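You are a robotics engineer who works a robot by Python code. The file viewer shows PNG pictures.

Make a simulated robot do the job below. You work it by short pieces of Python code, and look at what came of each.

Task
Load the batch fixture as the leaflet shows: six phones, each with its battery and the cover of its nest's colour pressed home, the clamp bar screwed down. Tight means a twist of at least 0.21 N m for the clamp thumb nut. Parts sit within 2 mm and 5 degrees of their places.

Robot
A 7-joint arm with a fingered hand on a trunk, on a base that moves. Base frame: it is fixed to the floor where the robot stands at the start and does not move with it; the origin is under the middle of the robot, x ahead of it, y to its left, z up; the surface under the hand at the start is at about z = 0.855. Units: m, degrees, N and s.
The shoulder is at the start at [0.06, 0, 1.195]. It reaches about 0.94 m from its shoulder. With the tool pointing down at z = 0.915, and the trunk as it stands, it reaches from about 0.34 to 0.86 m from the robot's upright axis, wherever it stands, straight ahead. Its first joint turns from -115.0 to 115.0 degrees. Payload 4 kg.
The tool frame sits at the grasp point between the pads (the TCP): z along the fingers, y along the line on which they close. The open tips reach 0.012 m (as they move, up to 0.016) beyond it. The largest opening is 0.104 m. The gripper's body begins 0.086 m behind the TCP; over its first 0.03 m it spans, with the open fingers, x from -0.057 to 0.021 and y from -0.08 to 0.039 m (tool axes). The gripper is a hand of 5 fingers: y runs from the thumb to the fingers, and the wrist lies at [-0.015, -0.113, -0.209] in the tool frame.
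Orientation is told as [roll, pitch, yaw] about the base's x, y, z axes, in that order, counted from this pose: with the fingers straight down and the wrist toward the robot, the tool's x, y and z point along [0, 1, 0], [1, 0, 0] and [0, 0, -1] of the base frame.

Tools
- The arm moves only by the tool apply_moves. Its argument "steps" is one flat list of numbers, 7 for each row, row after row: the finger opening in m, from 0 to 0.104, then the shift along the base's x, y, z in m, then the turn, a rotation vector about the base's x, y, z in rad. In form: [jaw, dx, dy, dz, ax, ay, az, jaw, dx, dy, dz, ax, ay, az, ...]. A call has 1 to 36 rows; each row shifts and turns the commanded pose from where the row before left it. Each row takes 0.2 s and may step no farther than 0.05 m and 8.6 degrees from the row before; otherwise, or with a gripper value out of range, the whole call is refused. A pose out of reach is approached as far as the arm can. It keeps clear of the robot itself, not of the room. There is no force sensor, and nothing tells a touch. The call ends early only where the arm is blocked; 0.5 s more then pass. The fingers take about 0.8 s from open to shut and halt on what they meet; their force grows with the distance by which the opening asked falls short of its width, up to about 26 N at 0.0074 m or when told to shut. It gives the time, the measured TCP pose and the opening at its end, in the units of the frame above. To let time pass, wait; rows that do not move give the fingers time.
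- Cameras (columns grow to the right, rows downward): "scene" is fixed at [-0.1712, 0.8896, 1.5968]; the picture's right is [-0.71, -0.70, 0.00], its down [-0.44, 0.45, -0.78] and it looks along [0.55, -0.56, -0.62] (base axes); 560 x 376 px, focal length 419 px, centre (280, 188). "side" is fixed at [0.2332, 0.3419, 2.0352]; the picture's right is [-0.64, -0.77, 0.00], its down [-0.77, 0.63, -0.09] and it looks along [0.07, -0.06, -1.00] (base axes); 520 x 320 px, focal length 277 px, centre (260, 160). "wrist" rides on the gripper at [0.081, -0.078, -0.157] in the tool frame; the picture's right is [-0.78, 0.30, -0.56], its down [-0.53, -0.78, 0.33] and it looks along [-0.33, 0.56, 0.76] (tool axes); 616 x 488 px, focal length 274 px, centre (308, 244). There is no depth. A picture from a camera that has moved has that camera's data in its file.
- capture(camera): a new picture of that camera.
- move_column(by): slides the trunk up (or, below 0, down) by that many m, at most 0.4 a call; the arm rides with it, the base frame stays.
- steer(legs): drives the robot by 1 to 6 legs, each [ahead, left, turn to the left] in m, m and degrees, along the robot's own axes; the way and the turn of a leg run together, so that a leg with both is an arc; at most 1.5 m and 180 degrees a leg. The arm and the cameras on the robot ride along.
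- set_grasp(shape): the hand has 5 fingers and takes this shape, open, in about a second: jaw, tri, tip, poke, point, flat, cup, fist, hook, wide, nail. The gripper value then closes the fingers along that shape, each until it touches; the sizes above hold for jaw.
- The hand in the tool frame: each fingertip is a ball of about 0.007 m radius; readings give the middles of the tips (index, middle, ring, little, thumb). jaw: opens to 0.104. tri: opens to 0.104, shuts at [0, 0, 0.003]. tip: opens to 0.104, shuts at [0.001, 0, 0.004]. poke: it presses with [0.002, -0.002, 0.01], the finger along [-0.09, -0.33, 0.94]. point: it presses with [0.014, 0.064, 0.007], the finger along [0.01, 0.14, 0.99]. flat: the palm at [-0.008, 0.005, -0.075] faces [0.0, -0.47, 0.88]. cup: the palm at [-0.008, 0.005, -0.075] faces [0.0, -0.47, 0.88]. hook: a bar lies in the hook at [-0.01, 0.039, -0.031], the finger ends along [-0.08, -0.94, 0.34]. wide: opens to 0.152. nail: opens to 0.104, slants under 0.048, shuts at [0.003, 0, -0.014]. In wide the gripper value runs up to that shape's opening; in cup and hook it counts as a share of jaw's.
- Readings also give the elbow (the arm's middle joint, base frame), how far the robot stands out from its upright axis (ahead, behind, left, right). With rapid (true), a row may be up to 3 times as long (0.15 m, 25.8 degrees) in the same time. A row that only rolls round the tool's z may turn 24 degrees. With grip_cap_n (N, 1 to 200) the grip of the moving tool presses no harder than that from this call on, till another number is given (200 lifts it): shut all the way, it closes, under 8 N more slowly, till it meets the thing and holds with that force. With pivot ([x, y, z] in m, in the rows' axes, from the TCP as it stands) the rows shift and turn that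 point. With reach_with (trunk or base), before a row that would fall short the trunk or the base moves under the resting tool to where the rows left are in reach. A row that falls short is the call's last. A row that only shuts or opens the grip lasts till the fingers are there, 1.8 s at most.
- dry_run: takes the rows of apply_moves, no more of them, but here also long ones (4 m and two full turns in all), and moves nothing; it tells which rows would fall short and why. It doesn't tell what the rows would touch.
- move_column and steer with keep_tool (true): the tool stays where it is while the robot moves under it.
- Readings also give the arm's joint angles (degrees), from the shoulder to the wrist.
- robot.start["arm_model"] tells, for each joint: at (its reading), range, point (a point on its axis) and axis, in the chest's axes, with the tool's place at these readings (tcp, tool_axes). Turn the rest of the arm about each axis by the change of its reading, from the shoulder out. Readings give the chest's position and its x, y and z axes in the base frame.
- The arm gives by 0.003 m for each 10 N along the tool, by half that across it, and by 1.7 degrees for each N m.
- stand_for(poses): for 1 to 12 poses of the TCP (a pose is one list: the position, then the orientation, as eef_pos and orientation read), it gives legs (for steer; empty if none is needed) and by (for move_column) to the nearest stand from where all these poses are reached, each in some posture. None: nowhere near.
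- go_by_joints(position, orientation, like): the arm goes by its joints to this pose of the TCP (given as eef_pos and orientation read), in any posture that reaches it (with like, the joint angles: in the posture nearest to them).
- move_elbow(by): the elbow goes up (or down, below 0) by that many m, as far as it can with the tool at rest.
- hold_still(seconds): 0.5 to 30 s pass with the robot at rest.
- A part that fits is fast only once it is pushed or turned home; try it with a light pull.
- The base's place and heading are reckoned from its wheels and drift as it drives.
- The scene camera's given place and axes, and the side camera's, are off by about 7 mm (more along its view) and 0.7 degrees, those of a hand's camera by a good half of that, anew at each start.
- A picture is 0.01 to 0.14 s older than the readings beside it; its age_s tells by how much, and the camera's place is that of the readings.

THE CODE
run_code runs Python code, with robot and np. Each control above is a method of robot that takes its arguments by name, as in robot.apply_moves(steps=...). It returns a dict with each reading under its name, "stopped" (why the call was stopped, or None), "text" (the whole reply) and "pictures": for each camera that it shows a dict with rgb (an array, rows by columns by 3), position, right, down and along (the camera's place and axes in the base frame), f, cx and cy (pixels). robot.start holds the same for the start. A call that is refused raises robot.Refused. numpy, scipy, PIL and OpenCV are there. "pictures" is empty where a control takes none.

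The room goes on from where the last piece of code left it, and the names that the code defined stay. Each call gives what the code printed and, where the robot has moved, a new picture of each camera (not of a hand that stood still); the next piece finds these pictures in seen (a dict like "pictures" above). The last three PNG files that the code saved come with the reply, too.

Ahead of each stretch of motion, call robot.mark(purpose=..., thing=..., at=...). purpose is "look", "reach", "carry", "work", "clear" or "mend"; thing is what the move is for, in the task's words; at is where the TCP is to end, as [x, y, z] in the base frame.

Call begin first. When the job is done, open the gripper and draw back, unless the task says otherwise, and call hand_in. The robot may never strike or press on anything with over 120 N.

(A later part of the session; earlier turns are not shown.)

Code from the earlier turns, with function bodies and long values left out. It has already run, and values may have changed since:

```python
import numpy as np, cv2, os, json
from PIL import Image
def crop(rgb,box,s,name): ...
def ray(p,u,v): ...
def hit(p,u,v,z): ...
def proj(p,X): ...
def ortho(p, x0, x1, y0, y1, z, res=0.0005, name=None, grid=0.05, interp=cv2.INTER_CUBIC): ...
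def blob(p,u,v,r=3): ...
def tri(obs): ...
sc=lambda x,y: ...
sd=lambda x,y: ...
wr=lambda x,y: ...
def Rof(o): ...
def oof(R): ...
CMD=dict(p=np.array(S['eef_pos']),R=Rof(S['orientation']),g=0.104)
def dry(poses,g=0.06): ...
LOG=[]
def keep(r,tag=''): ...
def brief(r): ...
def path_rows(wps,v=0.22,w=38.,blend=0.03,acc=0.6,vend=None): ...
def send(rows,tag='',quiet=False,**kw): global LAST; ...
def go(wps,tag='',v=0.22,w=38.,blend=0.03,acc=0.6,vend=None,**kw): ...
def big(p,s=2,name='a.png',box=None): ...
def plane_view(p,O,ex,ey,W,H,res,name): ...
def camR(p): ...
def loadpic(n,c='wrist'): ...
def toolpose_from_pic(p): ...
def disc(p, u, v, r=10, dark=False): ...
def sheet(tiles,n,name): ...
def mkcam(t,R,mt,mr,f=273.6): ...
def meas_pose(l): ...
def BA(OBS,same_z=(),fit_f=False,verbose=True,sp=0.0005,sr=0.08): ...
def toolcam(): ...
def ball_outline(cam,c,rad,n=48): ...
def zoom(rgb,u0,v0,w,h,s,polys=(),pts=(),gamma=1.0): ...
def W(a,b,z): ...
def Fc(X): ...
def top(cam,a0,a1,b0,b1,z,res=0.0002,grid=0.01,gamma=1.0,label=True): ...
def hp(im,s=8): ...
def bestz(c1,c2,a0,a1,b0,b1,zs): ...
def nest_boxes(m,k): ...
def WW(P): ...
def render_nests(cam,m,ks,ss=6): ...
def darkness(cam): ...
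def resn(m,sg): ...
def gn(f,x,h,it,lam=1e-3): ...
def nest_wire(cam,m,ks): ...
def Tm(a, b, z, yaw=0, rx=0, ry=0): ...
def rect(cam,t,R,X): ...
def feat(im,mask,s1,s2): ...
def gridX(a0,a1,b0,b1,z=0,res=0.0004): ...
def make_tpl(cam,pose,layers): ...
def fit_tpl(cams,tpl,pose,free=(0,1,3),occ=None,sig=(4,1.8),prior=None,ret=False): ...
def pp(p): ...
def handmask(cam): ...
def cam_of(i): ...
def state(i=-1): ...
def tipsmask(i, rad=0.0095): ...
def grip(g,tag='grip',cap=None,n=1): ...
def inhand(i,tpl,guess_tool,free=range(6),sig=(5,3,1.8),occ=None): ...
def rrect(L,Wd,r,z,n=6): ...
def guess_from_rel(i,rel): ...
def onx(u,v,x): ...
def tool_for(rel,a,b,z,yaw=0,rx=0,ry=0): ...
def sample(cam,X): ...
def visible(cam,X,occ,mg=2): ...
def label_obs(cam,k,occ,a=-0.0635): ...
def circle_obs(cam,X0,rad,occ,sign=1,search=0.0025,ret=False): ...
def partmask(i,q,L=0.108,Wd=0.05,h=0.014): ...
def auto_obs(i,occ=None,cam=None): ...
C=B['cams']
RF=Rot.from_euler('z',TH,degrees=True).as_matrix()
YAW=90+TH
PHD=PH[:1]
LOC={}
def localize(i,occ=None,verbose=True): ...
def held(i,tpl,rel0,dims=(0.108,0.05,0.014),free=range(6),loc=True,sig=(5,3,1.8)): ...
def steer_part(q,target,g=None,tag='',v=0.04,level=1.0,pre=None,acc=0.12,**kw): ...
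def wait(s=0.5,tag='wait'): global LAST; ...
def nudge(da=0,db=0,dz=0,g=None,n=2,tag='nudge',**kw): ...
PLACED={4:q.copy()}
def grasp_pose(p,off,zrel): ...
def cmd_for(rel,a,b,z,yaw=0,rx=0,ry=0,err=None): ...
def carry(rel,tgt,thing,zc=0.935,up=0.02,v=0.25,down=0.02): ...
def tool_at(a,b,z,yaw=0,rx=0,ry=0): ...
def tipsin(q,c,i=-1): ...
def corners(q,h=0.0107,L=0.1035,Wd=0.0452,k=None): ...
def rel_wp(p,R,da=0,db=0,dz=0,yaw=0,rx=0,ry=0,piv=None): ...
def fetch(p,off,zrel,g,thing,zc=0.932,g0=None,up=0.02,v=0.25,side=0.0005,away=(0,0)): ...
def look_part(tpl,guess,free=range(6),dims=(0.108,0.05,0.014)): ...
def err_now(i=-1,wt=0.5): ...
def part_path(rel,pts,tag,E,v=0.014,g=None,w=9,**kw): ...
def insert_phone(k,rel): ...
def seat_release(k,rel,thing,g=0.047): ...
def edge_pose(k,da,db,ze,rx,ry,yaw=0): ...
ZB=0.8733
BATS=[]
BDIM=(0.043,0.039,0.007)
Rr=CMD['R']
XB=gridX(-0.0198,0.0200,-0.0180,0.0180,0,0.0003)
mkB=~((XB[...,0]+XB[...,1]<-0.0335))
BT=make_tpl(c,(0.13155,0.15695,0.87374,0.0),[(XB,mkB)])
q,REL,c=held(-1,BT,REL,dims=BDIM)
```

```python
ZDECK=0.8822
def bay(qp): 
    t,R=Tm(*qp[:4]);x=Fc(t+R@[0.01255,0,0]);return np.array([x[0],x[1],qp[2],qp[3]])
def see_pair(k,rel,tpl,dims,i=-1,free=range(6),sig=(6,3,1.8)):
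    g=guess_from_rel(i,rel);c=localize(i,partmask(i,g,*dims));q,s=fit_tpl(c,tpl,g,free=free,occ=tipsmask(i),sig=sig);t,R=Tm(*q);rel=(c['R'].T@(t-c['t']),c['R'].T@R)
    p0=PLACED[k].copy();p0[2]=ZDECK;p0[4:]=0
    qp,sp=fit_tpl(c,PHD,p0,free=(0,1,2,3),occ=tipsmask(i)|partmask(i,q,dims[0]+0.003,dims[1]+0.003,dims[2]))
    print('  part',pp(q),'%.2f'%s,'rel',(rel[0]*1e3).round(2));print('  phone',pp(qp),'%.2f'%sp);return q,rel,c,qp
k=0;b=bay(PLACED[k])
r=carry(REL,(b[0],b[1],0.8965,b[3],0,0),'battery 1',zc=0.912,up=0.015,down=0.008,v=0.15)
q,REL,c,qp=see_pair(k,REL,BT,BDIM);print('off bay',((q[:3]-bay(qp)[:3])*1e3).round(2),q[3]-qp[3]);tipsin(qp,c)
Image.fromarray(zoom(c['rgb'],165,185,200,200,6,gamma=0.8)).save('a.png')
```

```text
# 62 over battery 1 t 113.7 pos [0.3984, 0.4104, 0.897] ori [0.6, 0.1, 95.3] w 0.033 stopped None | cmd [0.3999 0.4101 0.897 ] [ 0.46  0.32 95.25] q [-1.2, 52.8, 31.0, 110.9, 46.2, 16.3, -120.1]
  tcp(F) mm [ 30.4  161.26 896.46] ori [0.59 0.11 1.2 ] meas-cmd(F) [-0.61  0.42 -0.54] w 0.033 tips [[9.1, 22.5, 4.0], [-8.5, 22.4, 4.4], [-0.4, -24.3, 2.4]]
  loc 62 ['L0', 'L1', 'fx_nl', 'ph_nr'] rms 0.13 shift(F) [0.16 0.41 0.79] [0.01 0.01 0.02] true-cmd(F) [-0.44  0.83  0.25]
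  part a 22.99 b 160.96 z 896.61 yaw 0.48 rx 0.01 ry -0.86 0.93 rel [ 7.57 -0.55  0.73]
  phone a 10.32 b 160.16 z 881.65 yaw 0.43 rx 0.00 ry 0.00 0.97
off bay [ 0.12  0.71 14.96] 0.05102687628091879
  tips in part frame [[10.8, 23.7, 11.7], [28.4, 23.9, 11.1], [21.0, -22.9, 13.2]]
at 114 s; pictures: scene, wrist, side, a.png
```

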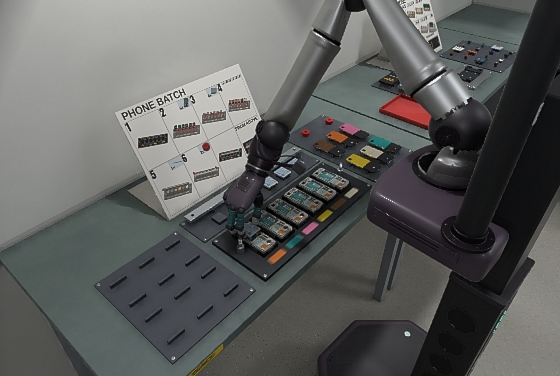

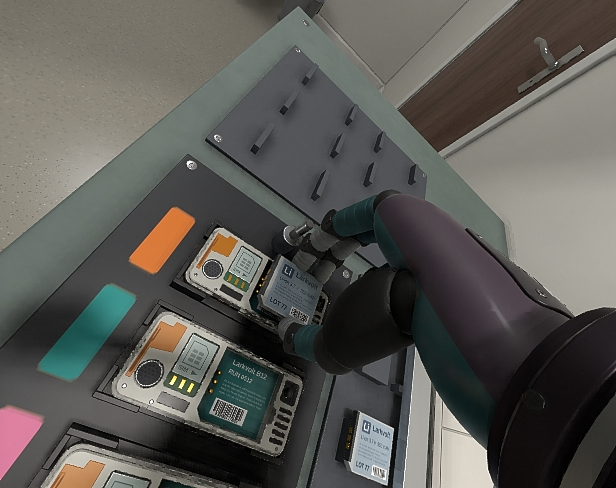

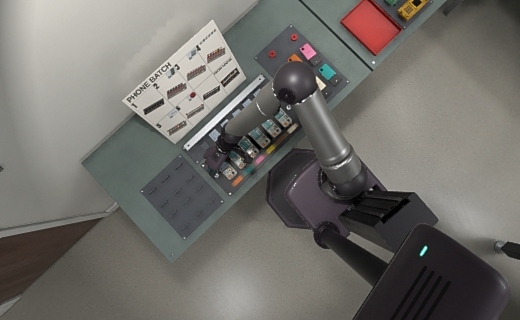

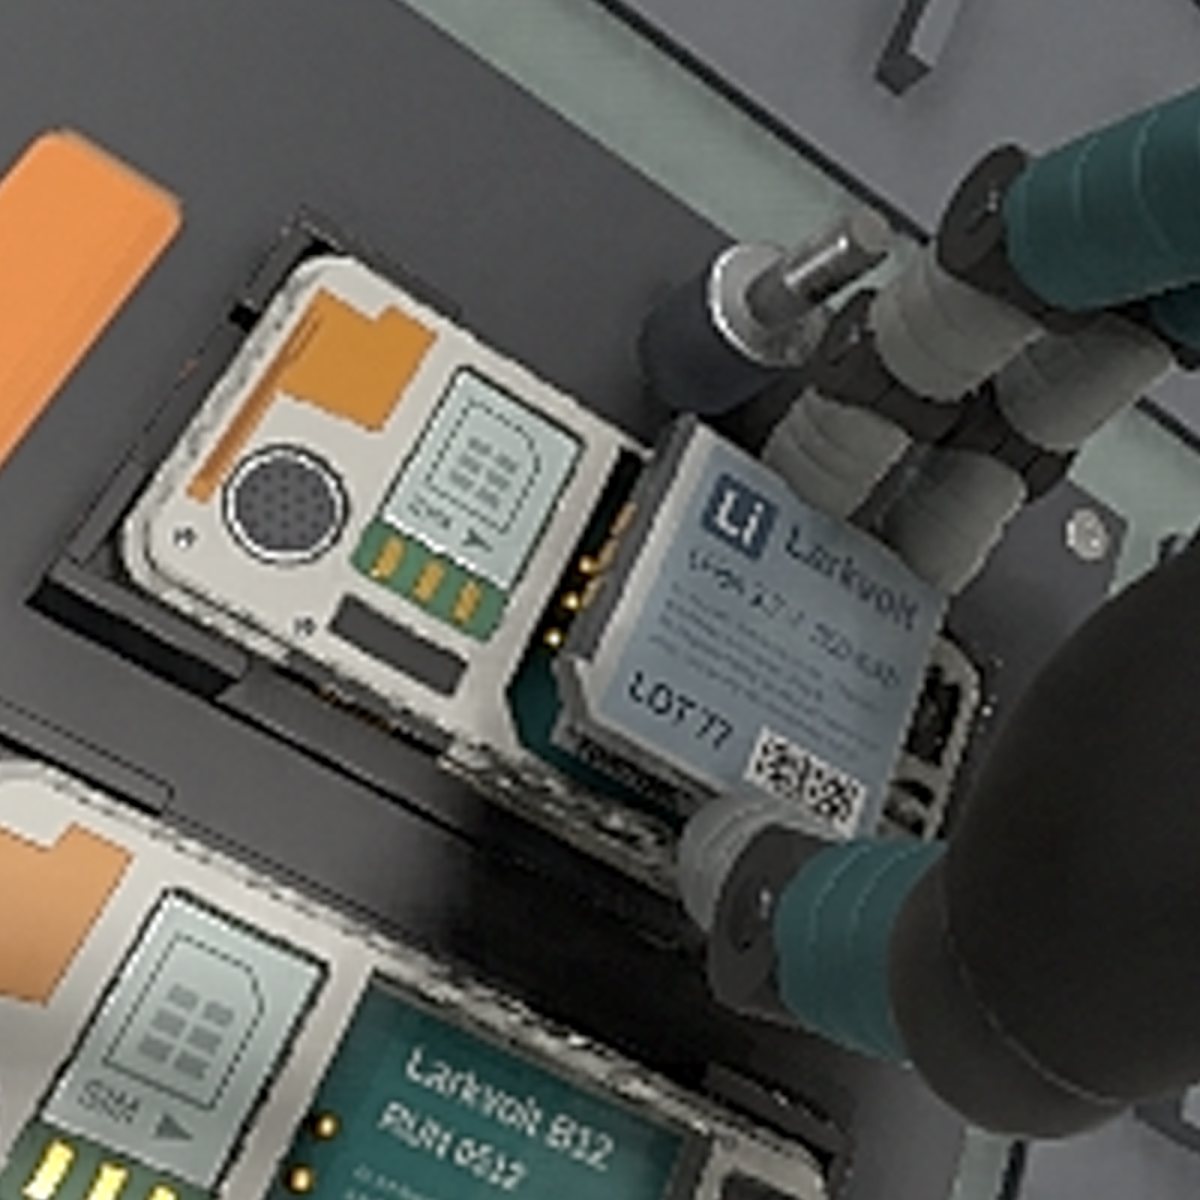

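```python
r=nudge(-0.1,-0.6,-6.3,n=3,tag='lower battery');state()
q,REL,c,qp=see_pair(k,REL,BT,BDIM);print('off bay',((q[:3]-bay(qp)[:3])*1e3).round(2),q[3]-qp[3]);tipsin(qp,c)
Image.fromarray(zoom(c['rgb'],165,185,200,200,6,gamma=0.8)).save('a.png')
```

```text
# 63 lower battery t 114.7 pos [0.3989, 0.4102, 0.8913] ori [0.7, 0.0, 95.3] w 0.033 stopped None | cmd [0.3998 0.4095 0.8907] [ 0.46  0.32 95.25] q [-0.8, 53.9, 31.3, 110.6, 46.1, 15.6, -120.8]
  tcp(F) mm [ 29.84 161.59 890.79] ori [ 0.68 -0.    1.26] meas-cmd(F) [-1.06  1.35  0.08] w 0.033 tips [[9.1, 22.5, 4.0], [-8.5, 22.4, 4.4], [-0.4, -24.3, 2.4]]
  loc 63 ['L0', 'L1', 'fx_nl', 'ph_nr'] rms 0.19 shift(F) [ 0.52 -0.1   0.26] [-0.    0.    0.02] true-cmd(F) [-0.54  1.25  0.35]
  part a 22.57 b 160.50 z 890.94 yaw 0.65 rx 0.05 ry -0.24 0.93 rel [ 7.81 -0.82  0.2 ]
  phone a 10.24 b 159.69 z 882.47 yaw 0.46 rx 0.00 ry 0.00 0.98
off bay [-0.22  0.71  8.48] 0.19508189616731242
  tips in part frame [[10.7, 24.0, 4.7], [28.3, 24.2, 4.1], [20.9, -22.6, 6.2]]
at 115 s; pictures: scene, wrist, side, a.png
```

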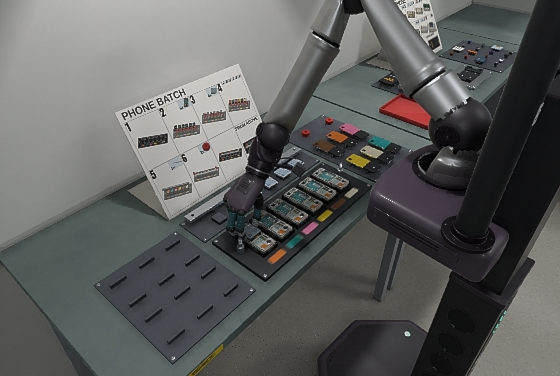

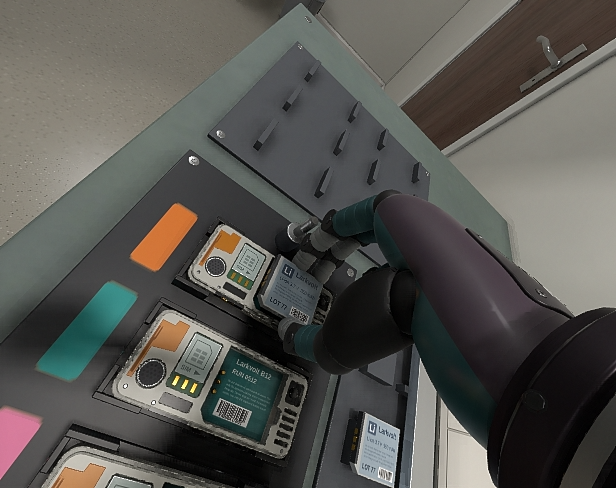

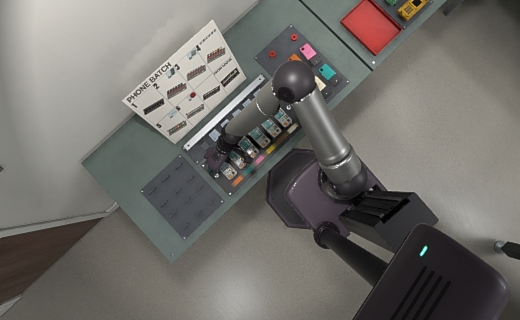

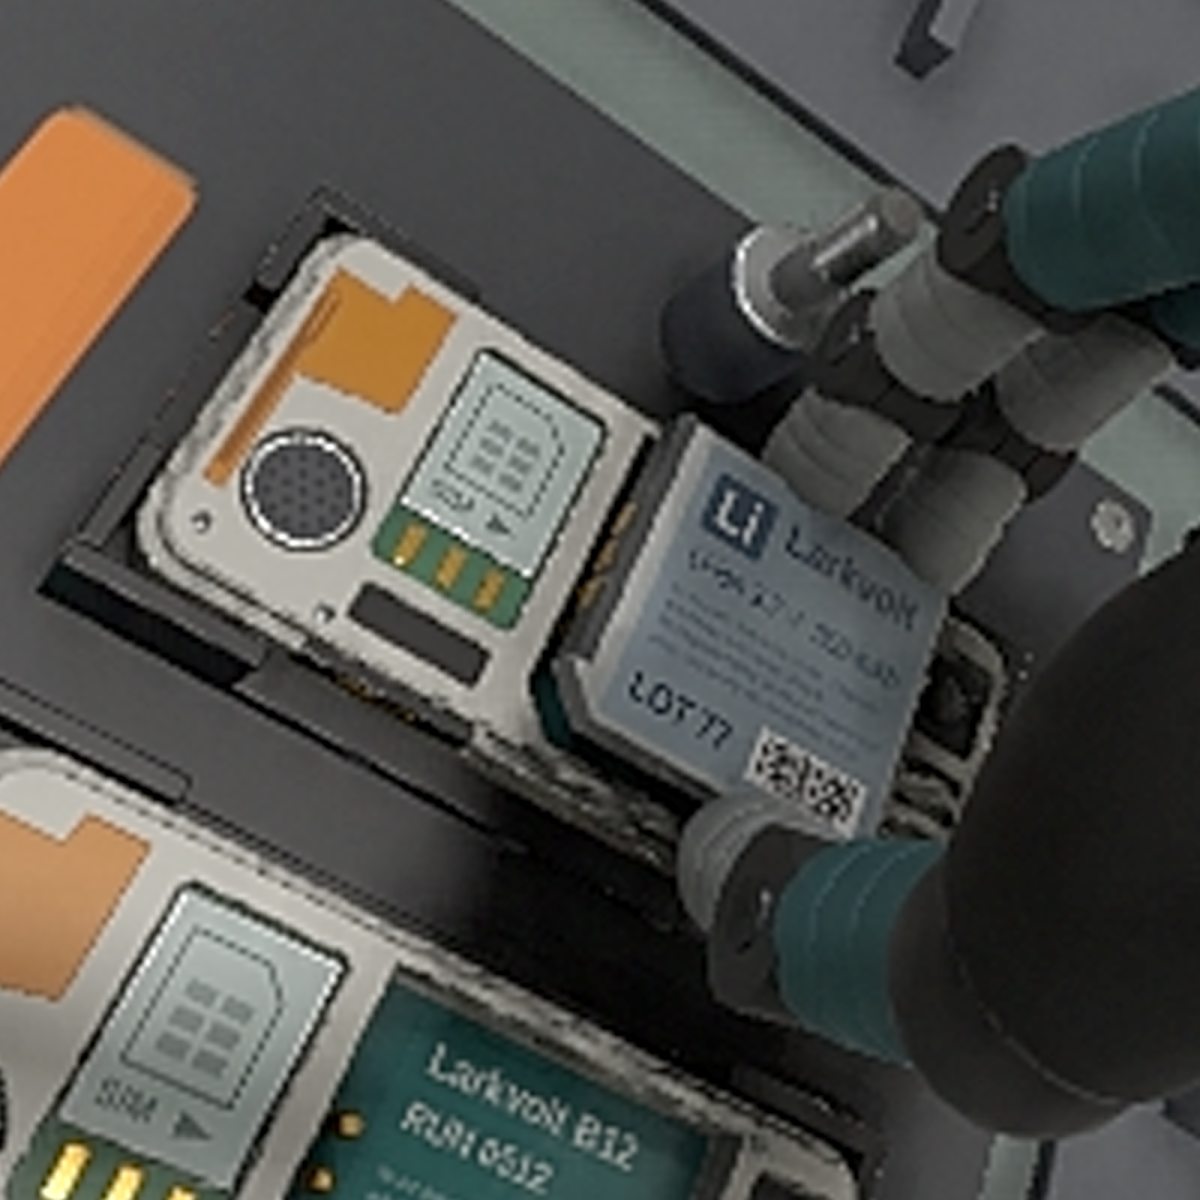

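```python
r=nudge(0.2,-0.6,-2.6,n=2,tag='lower battery');state()
q,REL,c,qp=see_pair(k,REL,BT,BDIM);print('off bay',((q[:3]-bay(qp)[:3])*1e3).round(2),q[3]-qp[3]);tipsin(qp,c)
Image.fromarray(zoom(c['rgb'],225,235,120,120,10,gamma=0.8)).save('a.png')
```

```text
# 64 lower battery t 115.2 pos [0.3979, 0.4089, 0.8903] ori [0.5, 0.0, 95.3] w 0.0326 stopped None | cmd [0.4001 0.4089 0.8881] [ 0.46  0.32 95.25] q [-0.5, 54.2, 31.5, 110.6, 46.0, 15.5, -121.1]
  tcp(F) mm [ 29.85 160.58 890.37] ori [ 0.55 -0.03  1.24] meas-cmd(F) [-1.25  0.94  2.26] w 0.0326 tips [[9.1, 22.5, 4.0], [-8.5, 22.4, 4.4], [-0.4, -24.3, 2.4]]
  loc 64 ['L0', 'L1', 'fx_nl', 'ph_nr'] rms 0.17 shift(F) [0.67 0.15 0.18] [-0.01 -0.    0.06] true-cmd(F) [-0.58  1.09  2.44]
  part a 22.68 b 159.68 z 890.52 yaw 0.69 rx 0.07 ry -0.63 0.93 rel [ 7.86 -0.87  0.11]
  phone a 10.13 b 159.33 z 882.59 yaw 0.19 rx 0.00 ry 0.00 0.98
off bay [-0.    0.31  7.93] 0.4953489163731412
  tips in part frame [[10.8, 23.7, 4.1], [28.4, 23.9, 3.5], [21.2, -23.0, 5.6]]
at 115 s; pictures: scene, wrist, side, a.png
```

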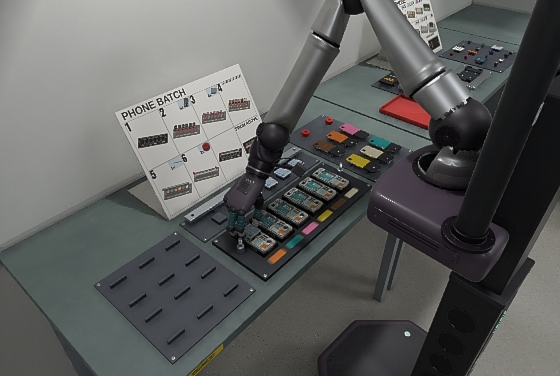

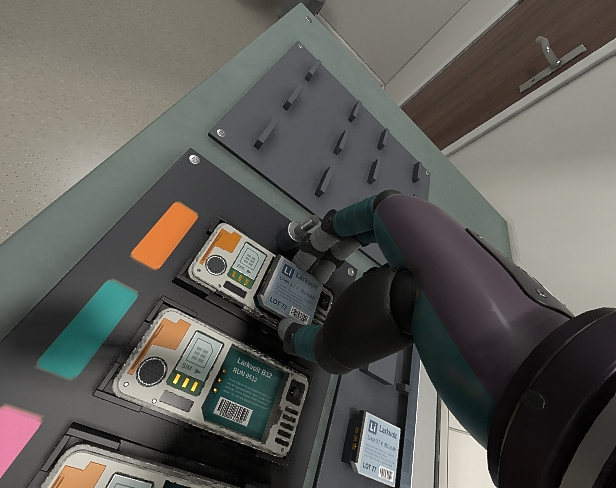

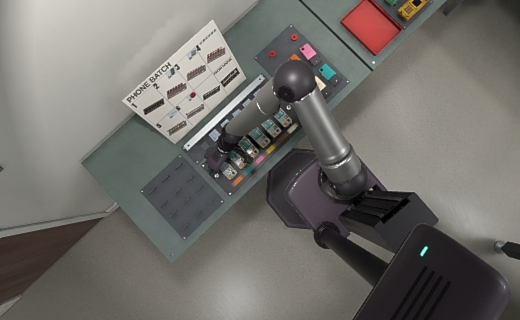

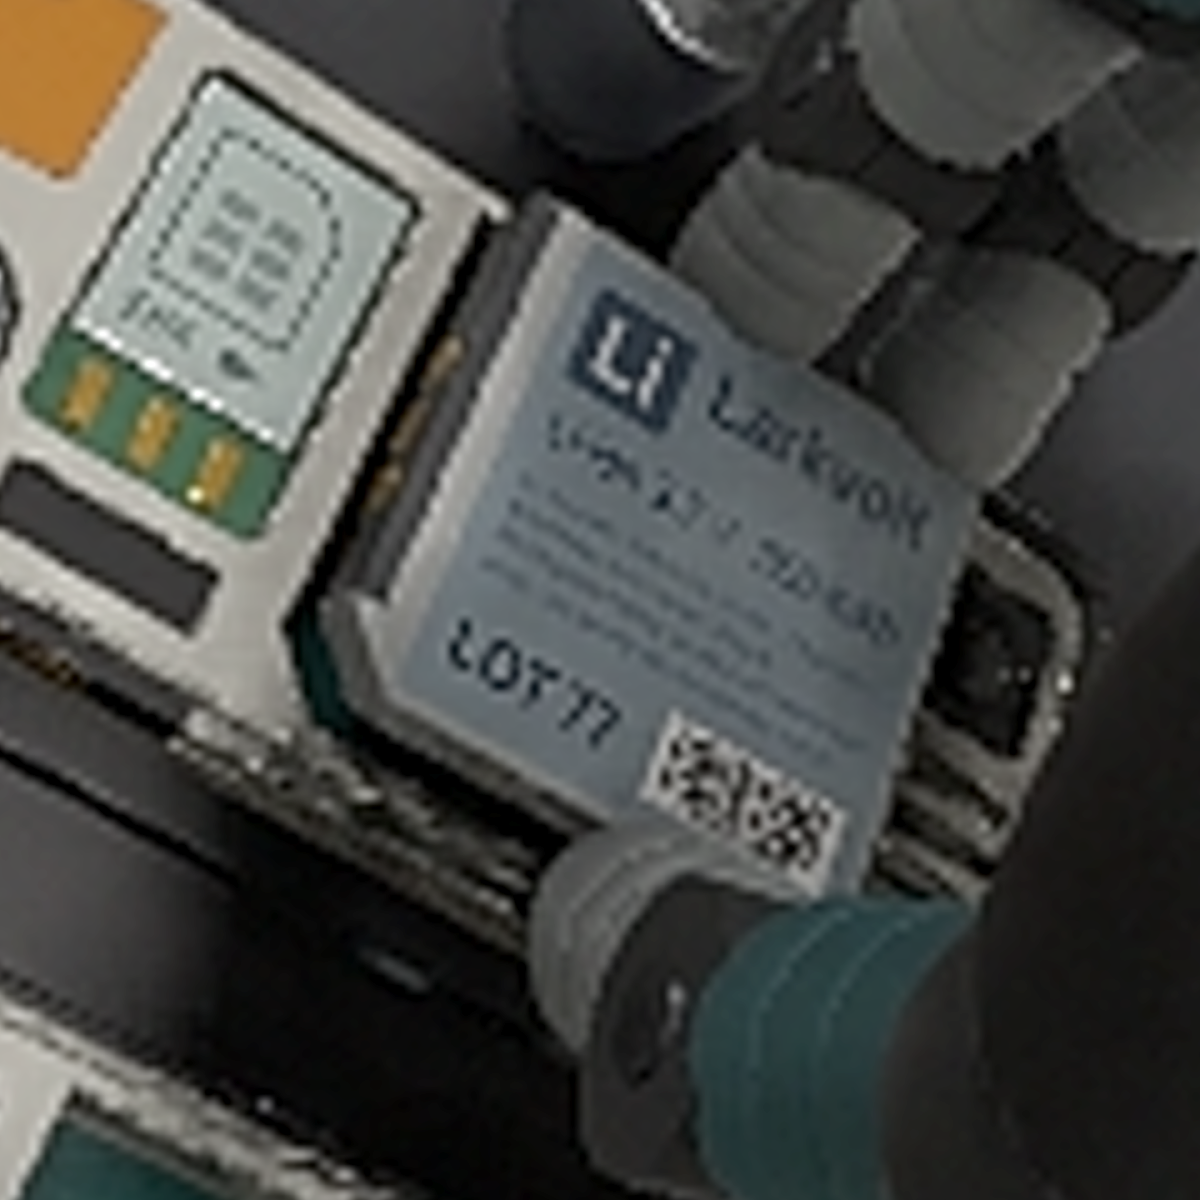

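```python
def see_in_bay(k,guess=None,i=-1,tpl=None,dims=BDIM):
    p0=PLACED[k].copy();p0[2]=ZDECK;p0[4:]=0;b=bay(p0);g=np.r_[b[0],b[1],ZDECK+0.002,b[3],0,0] if guess is None else guess
    c=localize(i,partmask(i,g,*dims));best=None
    for dz in((0,0.003) if guess is None else (0,)):
        q,s=fit_tpl(c,BT,g+[0,0,dz,0,0,0],free=range(6),occ=tipsmask(i),sig=(9,5,3,1.8))
        if best is None or s>best[1]:best=(q,s)
    q,s=best;qp,sp=fit_tpl(c,PHD,p0,free=(0,1,2,3),occ=tipsmask(i)|partmask(i,q,dims[0]+0.002,dims[1]+0.002,dims[2]));PLACED[k]=qp
    d=(q[:3]-bay(qp)[:3])*1e3
    print('  battery off bay',d.round(2),'yaw %.2f rx %.2f ry %.2f'%(q[3]-qp[3],q[4],q[5]),'score %.2f'%s,'| phone',pp(qp),'%.2f'%sp);return q,qp,c,d
robot.mark(purpose='carry',thing='battery 1',at=list(CMD['p']+[0,0,0.0018]))
send([[0.0,0,0,0.0018,0,0,0],[0.041,0,0,0,0,0,0]],'release battery');state()
q,qp,c,d=see_in_bay(0)
Image.fromarray(zoom(c['rgb'],225,235,120,120,10,gamma=0.8)).save('a.png')
```

```text
# 65 release battery t 116.8 pos [0.4002, 0.4085, 0.8898] ori [0.5, 0.1, 95.3] w 0.0406 stopped None | cmd [0.4001 0.4089 0.8899] [ 0.46  0.32 95.25] q [-1.5, 53.7, 30.1, 110.5, 48.6, 16.4, -123.0]
  tcp(F) mm [ 32.13 159.54 890.04] ori [0.52 0.08 1.2 ] meas-cmd(F) [ 1.03 -0.1   0.13] w 0.0406 tips [[8.6, 27.5, 3.8], [-8.4, 27.4, 3.8], [-0.1, -28.6, 2.4]]
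  loc 65 ['L0', 'L1', 'fx_nl', 'ph_nr'] rms 0.16 shift(F) [-0.59  0.32  0.75] [-0.    0.01  0.05] true-cmd(F) [0.44 0.22 0.89]
  battery off bay [ 1.19 -0.13  5.47] yaw 0.87 rx -5.07 ry -6.24 score 0.92 | phone a 10.23 b 159.30 z 882.55 yaw 0.05 rx 0.00 ry 0.00 0.98
at 117 s; pictures: scene, wrist, side, a.png
```

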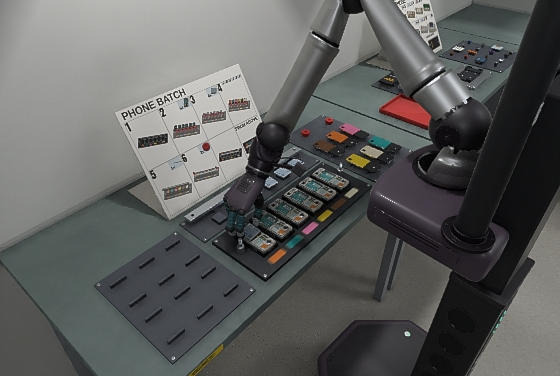

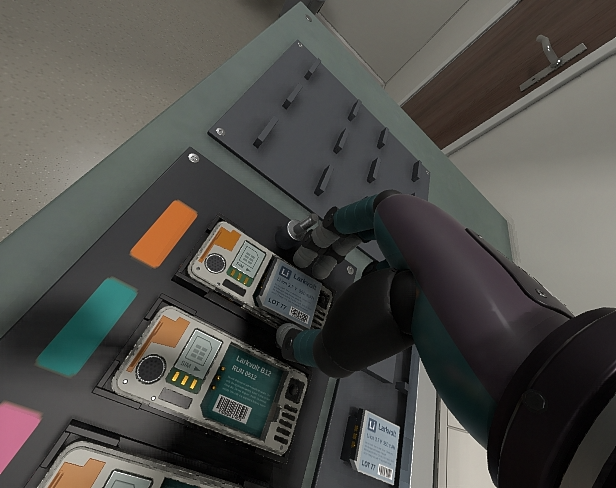

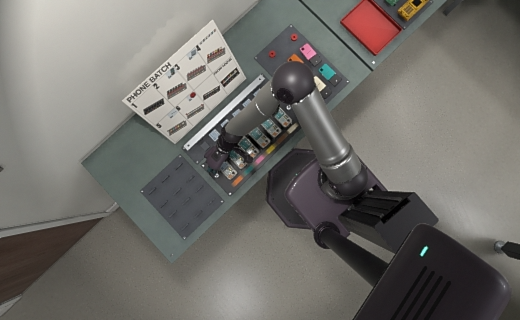

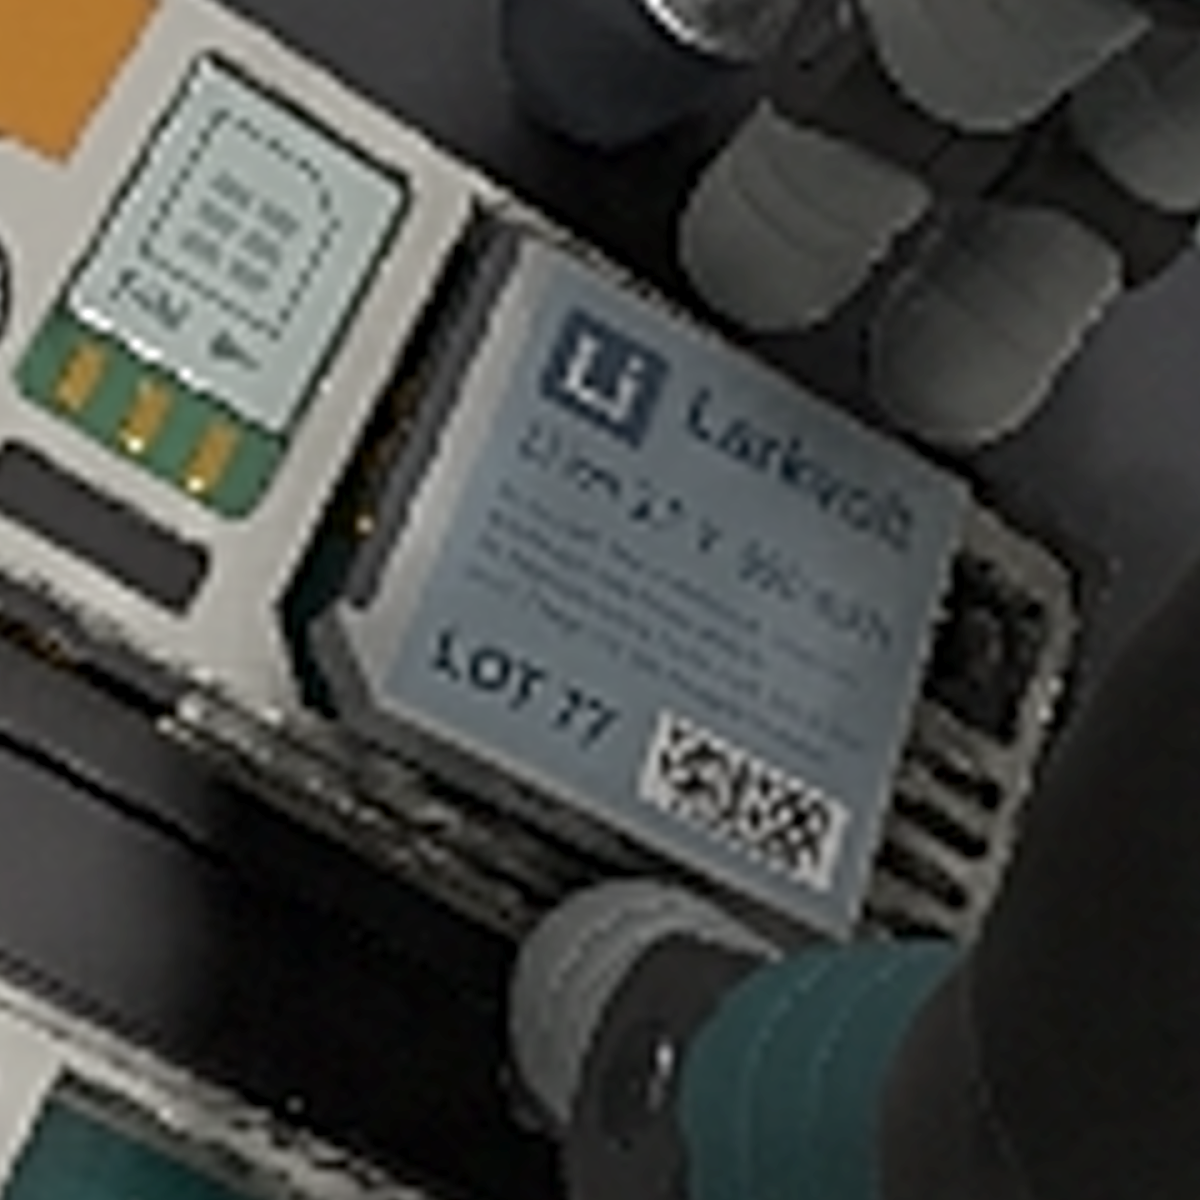

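```python
def over_bay(k,da,db,h,E,yaw=None):
    b=bay(PLACED[k]);return W(b[0]+da*1e-3,b[1]+db*1e-3,ZDECK+h*1e-3)-RF@E,Rof([0,0,YAW+(b[3] if yaw is None else yaw)])
E=np.array([0,0.0005,0.0003]);G=0.008
robot.mark(purpose='work',thing='battery 1',at=list(over_bay(0,0,0,9,E)[0]))
p0=CMD['p']
go([(p0+[0,0,0.011],CMD['R'],0.041),(*over_bay(0,3,0,21,E),0.022),(*over_bay(0,1.2,0,19,E),G),(*over_bay(0,1.2,0,14,E),G)],'onto battery',v=0.04,acc=0.12,blend=0.004);state()
q,qp,c,d=see_in_bay(0,guess=q)
r=go([(*over_bay(0,-1.5,1.0,12.3,E),G),(*over_bay(0,-1.8,1.4,9,E),G)],'drag battery',v=0.012,acc=0.1,blend=0.001);state()
q,qp,c,d=see_in_bay(0);tipsin(qp,c)
Image.fromarray(zoom(c['rgb'],225,225,130,130,9,gamma=0.8)).save('a.png')
```

```text
# 66 onto battery t 118.5 pos [0.3934, 0.4083, 0.8961] ori [0.0, 0.1, 94.3] w 0.0094 stopped None | cmd [0.393  0.4076 0.8959] [ 0.    0.   94.11] q [0.1, 52.7, 32.3, 112.9, 49.5, 13.7, -123.4]
  tcp(F) mm [ 24.52 159.58 895.98] ori [-0.01  0.11  0.15] meas-cmd(F) [0.54 0.77 0.08] w 0.0094 tips [[8.1, 5.3, 2.6], [-8.7, 6.3, 2.4], [1.5, -4.8, 0.0]]
  loc 66 ['L0', 'L1', 'fx_nl', 'ph_nr'] rms 0.12 shift(F) [-0.16 -0.56  0.66] [-0.01  0.01  0.02] true-cmd(F) [0.38 0.21 0.74]
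  battery off bay [ 18.16  28.74 -24.66] yaw 1.64 rx 13.28 ry -12.12 score 0.10 | phone a 10.30 b 159.59 z 881.85 yaw 0.04 rx 0.00 ry 0.00 0.95
# 67 drag battery t 119.9 pos [0.3909, 0.4093, 0.896] ori [-0.2, 0.1, 94.2] w 0.0066 stopped None | cmd [0.39   0.409  0.8909] [ 0.    0.   94.11] q [0.4, 53.3, 33.1, 113.1, 49.6, 12.6, -123.8]
  tcp(F) mm [ 21.87 160.12 895.75] ori [-0.27  0.12  0.09] meas-cmd(F) [ 0.81 -0.38  4.85] w 0.0066 tips [[8.4, 10.9, 3.6], [-8.8, 9.1, 2.5], [-0.2, -11.9, 2.9]]
  loc 67 ['L0', 'L1', 'fx_nl', 'ph_nr'] rms 0.15 shift(F) [0.18 0.23 0.01] [-0.01 -0.    0.08] true-cmd(F) [ 0.99 -0.15  4.86]
  battery off bay [ 2.    1.24 -3.01] yaw 0.10 rx -0.36 ry 3.37 score 0.92 | phone a 10.30 b 159.82 z 881.88 yaw 0.29 rx 0.00 ry 0.00 0.96
  tips in part frame [[3.4, 11.4, 10.2], [20.6, 9.6, 11.4], [11.9, -11.4, 11.0]]
at 120 s; pictures: scene, wrist, side, a.png
```

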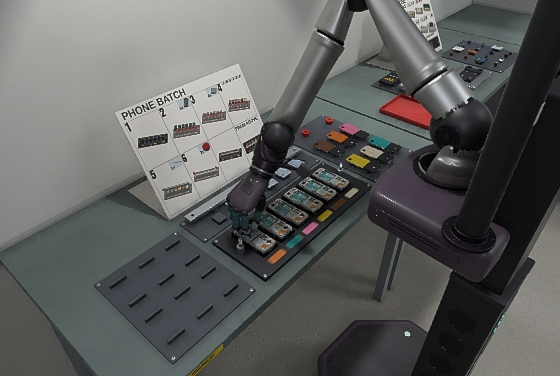

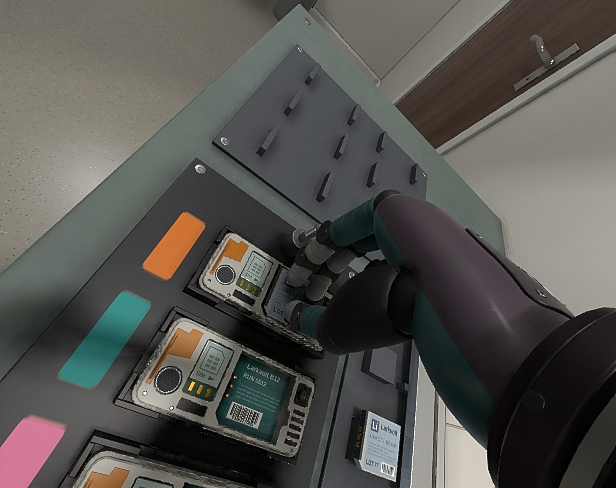

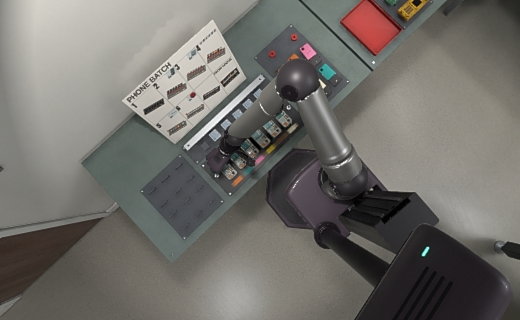

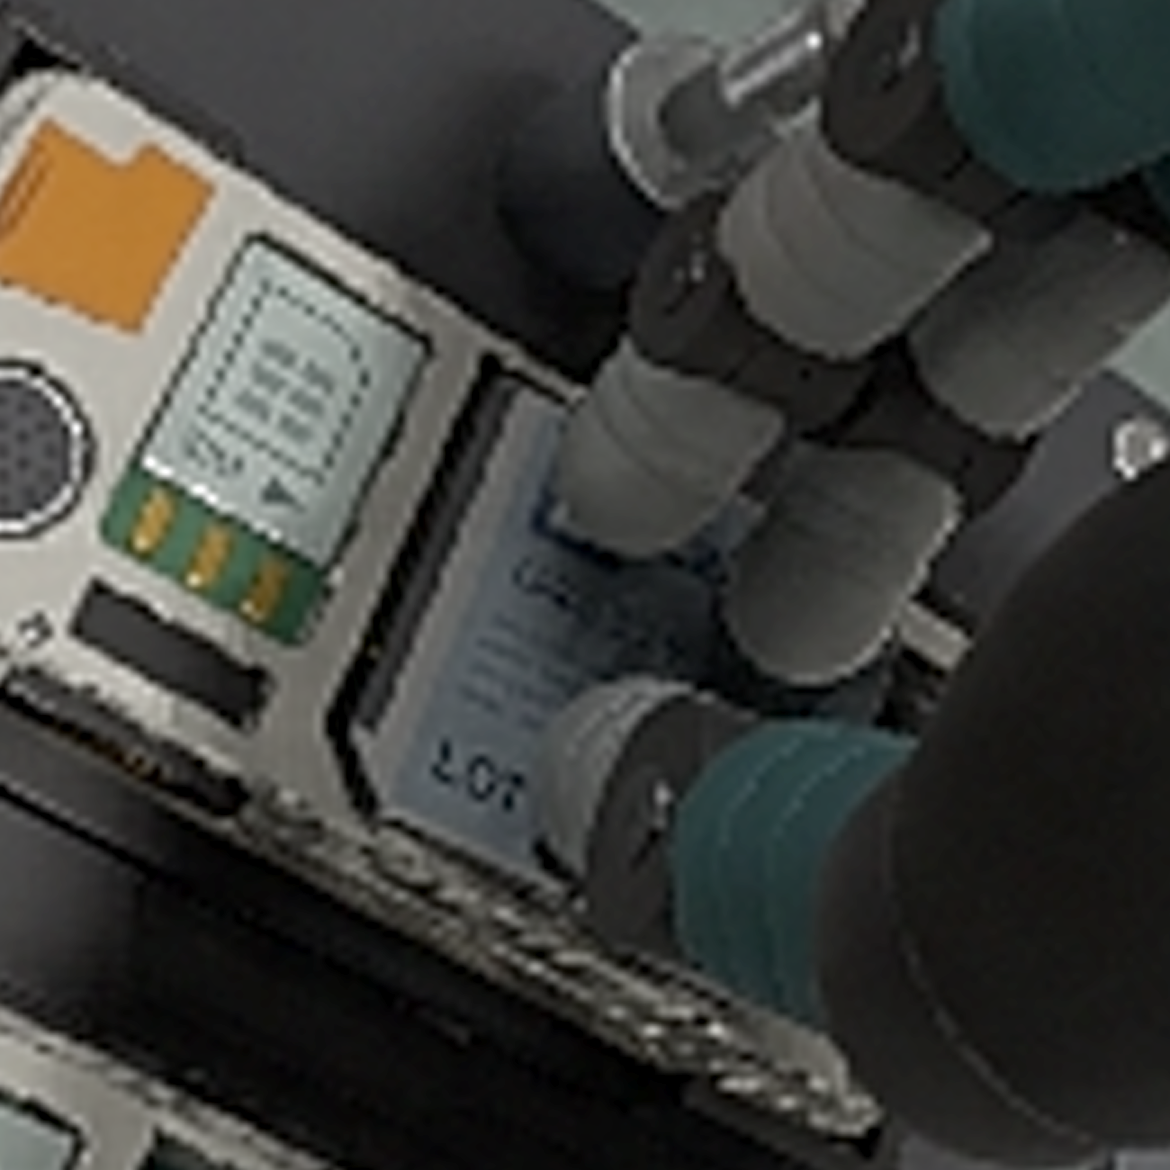

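```python
tiles=[]
for i in(66,67):
    c=LOC[i];stud=[proj(c,W(0.0097,0.2077,z)+0.004*np.stack([np.cos(np.linspace(0,6.3,20)),np.sin(np.linspace(0,6.3,20)),np.zeros(20)],1)) for z in(0.91,)]
    tiles.append(zoom(c['rgb'],245,195,110,150,8,stud,gamma=0.6))
sheet(tiles,2,'a.png')
tc=toolcam()
for nm,(u,v) in dict(DIP=(225+695/9,225+265/9),PIP=(225+905/9,225+58/9)).items(): print(nm,[onx(u,v,x).round(1) for x in (0.014,0.0155,0.017)])
c=LOC[67];print('stud top in tool',c['R'].T@(W(0.0097,0.2077,0.91)-c['t'])*1e3)
crop(seen['scene']['rgb'],(215,185,305,275),11,'b.png');print(LAST['fingertips'])
```

```text
DIP [array([14. , 24.4, -5.3]), array([15.5, 22.1, -8.7]), array([ 17. ,  19.8, -12.1])]
PIP [array([ 14. ,  35.1, -27.7]), array([ 15.5,  32.6, -30.6]), array([ 17. ,  30.1, -33.5])]
stud top in tool [ 12.1296  47.3522 -14.3976]
[[0.0084, 0.0109, 0.0036], [-0.0088, 0.0091, 0.0025], [-0.0245, -0.0063, -0.0541], [-0.0355, -0.0083, -0.062], [-0.0002, -0.0119, 0.0029]]
at 120 s; pictures: a.png, b.png
```

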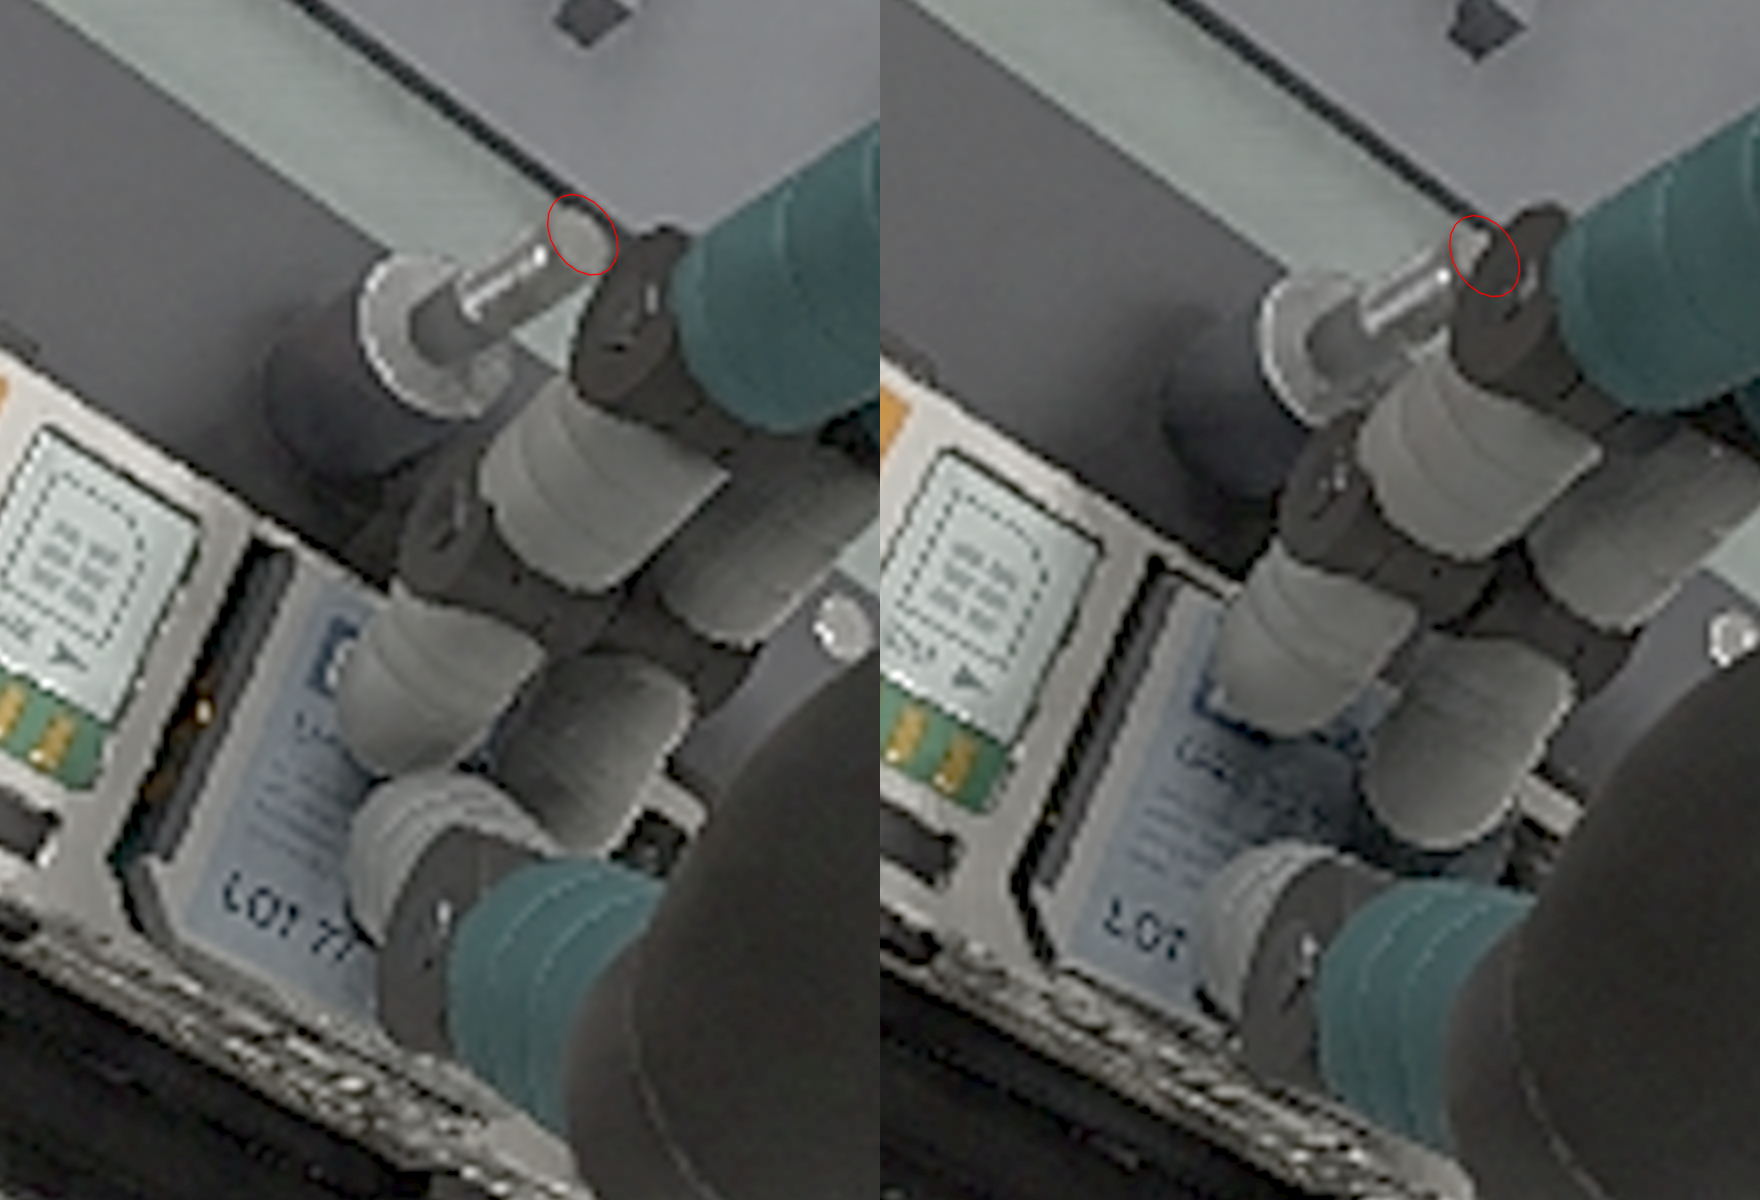

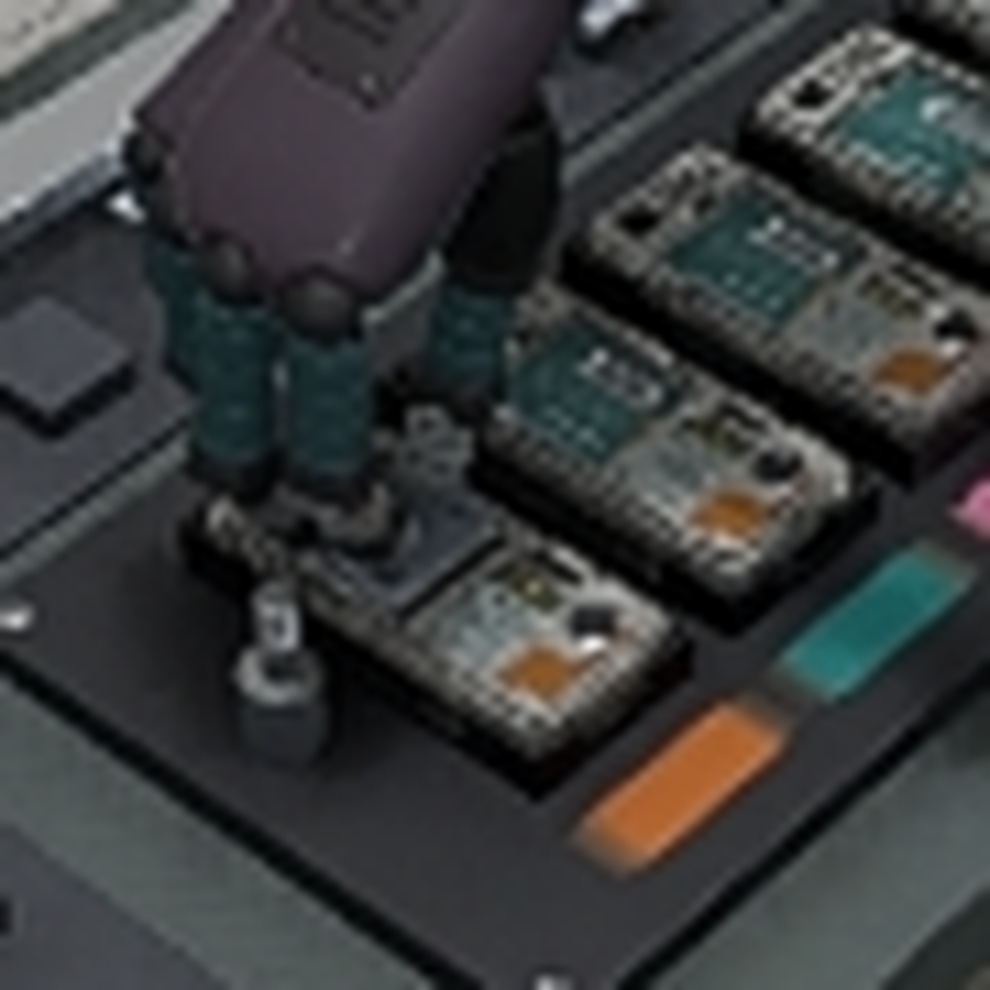

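```python
import inspect
for i in range(62,68):
    print(i,LOG[i]['tag'],'cmd',(Fc(LOG[i]['cmd_p'])*1e3).round(2));state(i)
print(LAST['text'][:1500])
c=robot.capture(camera='wrist')
print(c['text'][:1200])
from PIL import Image
Image.fromarray(c['pictures']['wrist']['rgb']).resize((1232,976),Image.LANCZOS).save('w.png')
```

```text
62 over battery 1 cmd [ 31.   160.84 897.01]
  tcp(F) mm [ 30.4  161.26 896.46] ori [0.59 0.11 1.2 ] meas-cmd(F) [-0.61  0.42 -0.54] w 0.033 tips [[9.1, 22.5, 4.0], [-8.5, 22.4, 4.4], [-0.4, -24.3, 2.4]]
63 lower battery cmd [ 30.9  160.24 890.71]
  tcp(F) mm [ 29.84 161.59 890.79] ori [ 0.68 -0.    1.26] meas-cmd(F) [-1.06  1.35  0.08] w 0.033 tips [[9.1, 22.5, 4.0], [-8.5, 22.4, 4.4], [-0.4, -24.3, 2.4]]
64 lower battery cmd [ 31.1  159.64 888.11]
  tcp(F) mm [ 29.85 160.58 890.37] ori [ 0.55 -0.03  1.24] meas-cmd(F) [-1.25  0.94  2.26] w 0.0326 tips [[9.1, 22.5, 4.0], [-8.5, 22.4, 4.4], [-0.4, -24.3, 2.4]]
65 release battery cmd [ 31.1  159.64 889.91]
  tcp(F) mm [ 32.13 159.54 890.04] ori [0.52 0.08 1.2 ] meas-cmd(F) [ 1.03 -0.1   0.13] w 0.0406 tips [[8.6, 27.5, 3.8], [-8.4, 27.4, 3.8], [-0.1, -28.6, 2.4]]
66 onto battery cmd [ 23.98 158.81 895.9 ]
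  tcp(F) mm [ 24.52 159.58 895.98] ori [-0.01  0.11  0.15] meas-cmd(F) [0.54 0.77 0.08] w 0.0094 tips [[8.1, 5.3, 2.6], [-8.7, 6.3, 2.4], [1.5, -4.8, 0.0]]
67 drag battery cmd [ 21.05 160.5  890.9 ]
  tcp(F) mm [ 21.87 160.12 895.75] ori [-0.27  0.12  0.09] meas-cmd(F) [ 0.81 -0.38  4.85] w 0.0066 tips [[8.4, 10.9, 3.6], [-8.8, 9.1, 2.5], [-0.2, -11.9, 2.9]]
t: 119.9
eef_pos: [0.3909, 0.4093, 0.896]
orientation: [-0.2, 0.1, 94.2]
gripper_width: 0.0066
shape: tri
fingertips: [[0.0084, 0.0109, 0.0036], [-0.0088, 0.0091, 0.0025], [-0.0245, -0.0063, -0.0541], [-0.0355, -0.0083, -0.062], [-0.0002, -0.0119, 0.0029]]
joint angles: [0.4, 53.3, 33.1, 113.1, 49.6, 12.6, -123.8]
elbow: [0.3622, 0.121, 1.4031]
joints allow a turn about the tool's z of: [360.0, -170.0]
trunk travel left (down, up): [-0.775, 0.215]
robot x, y, heading: [0.019, 0.1199, -0.1]
stands out: [0.448, 0.276, 0.338, 0.276]
chest position: [0.0212, 0.124, 1.1937]
chest axes: [[1.0, -0.0001, -0.0008], [0.0001, 1.0, -0.0004], [0.0008, 0.0004, 1.0]]
taken
at 120 s; pictures: w.png
```

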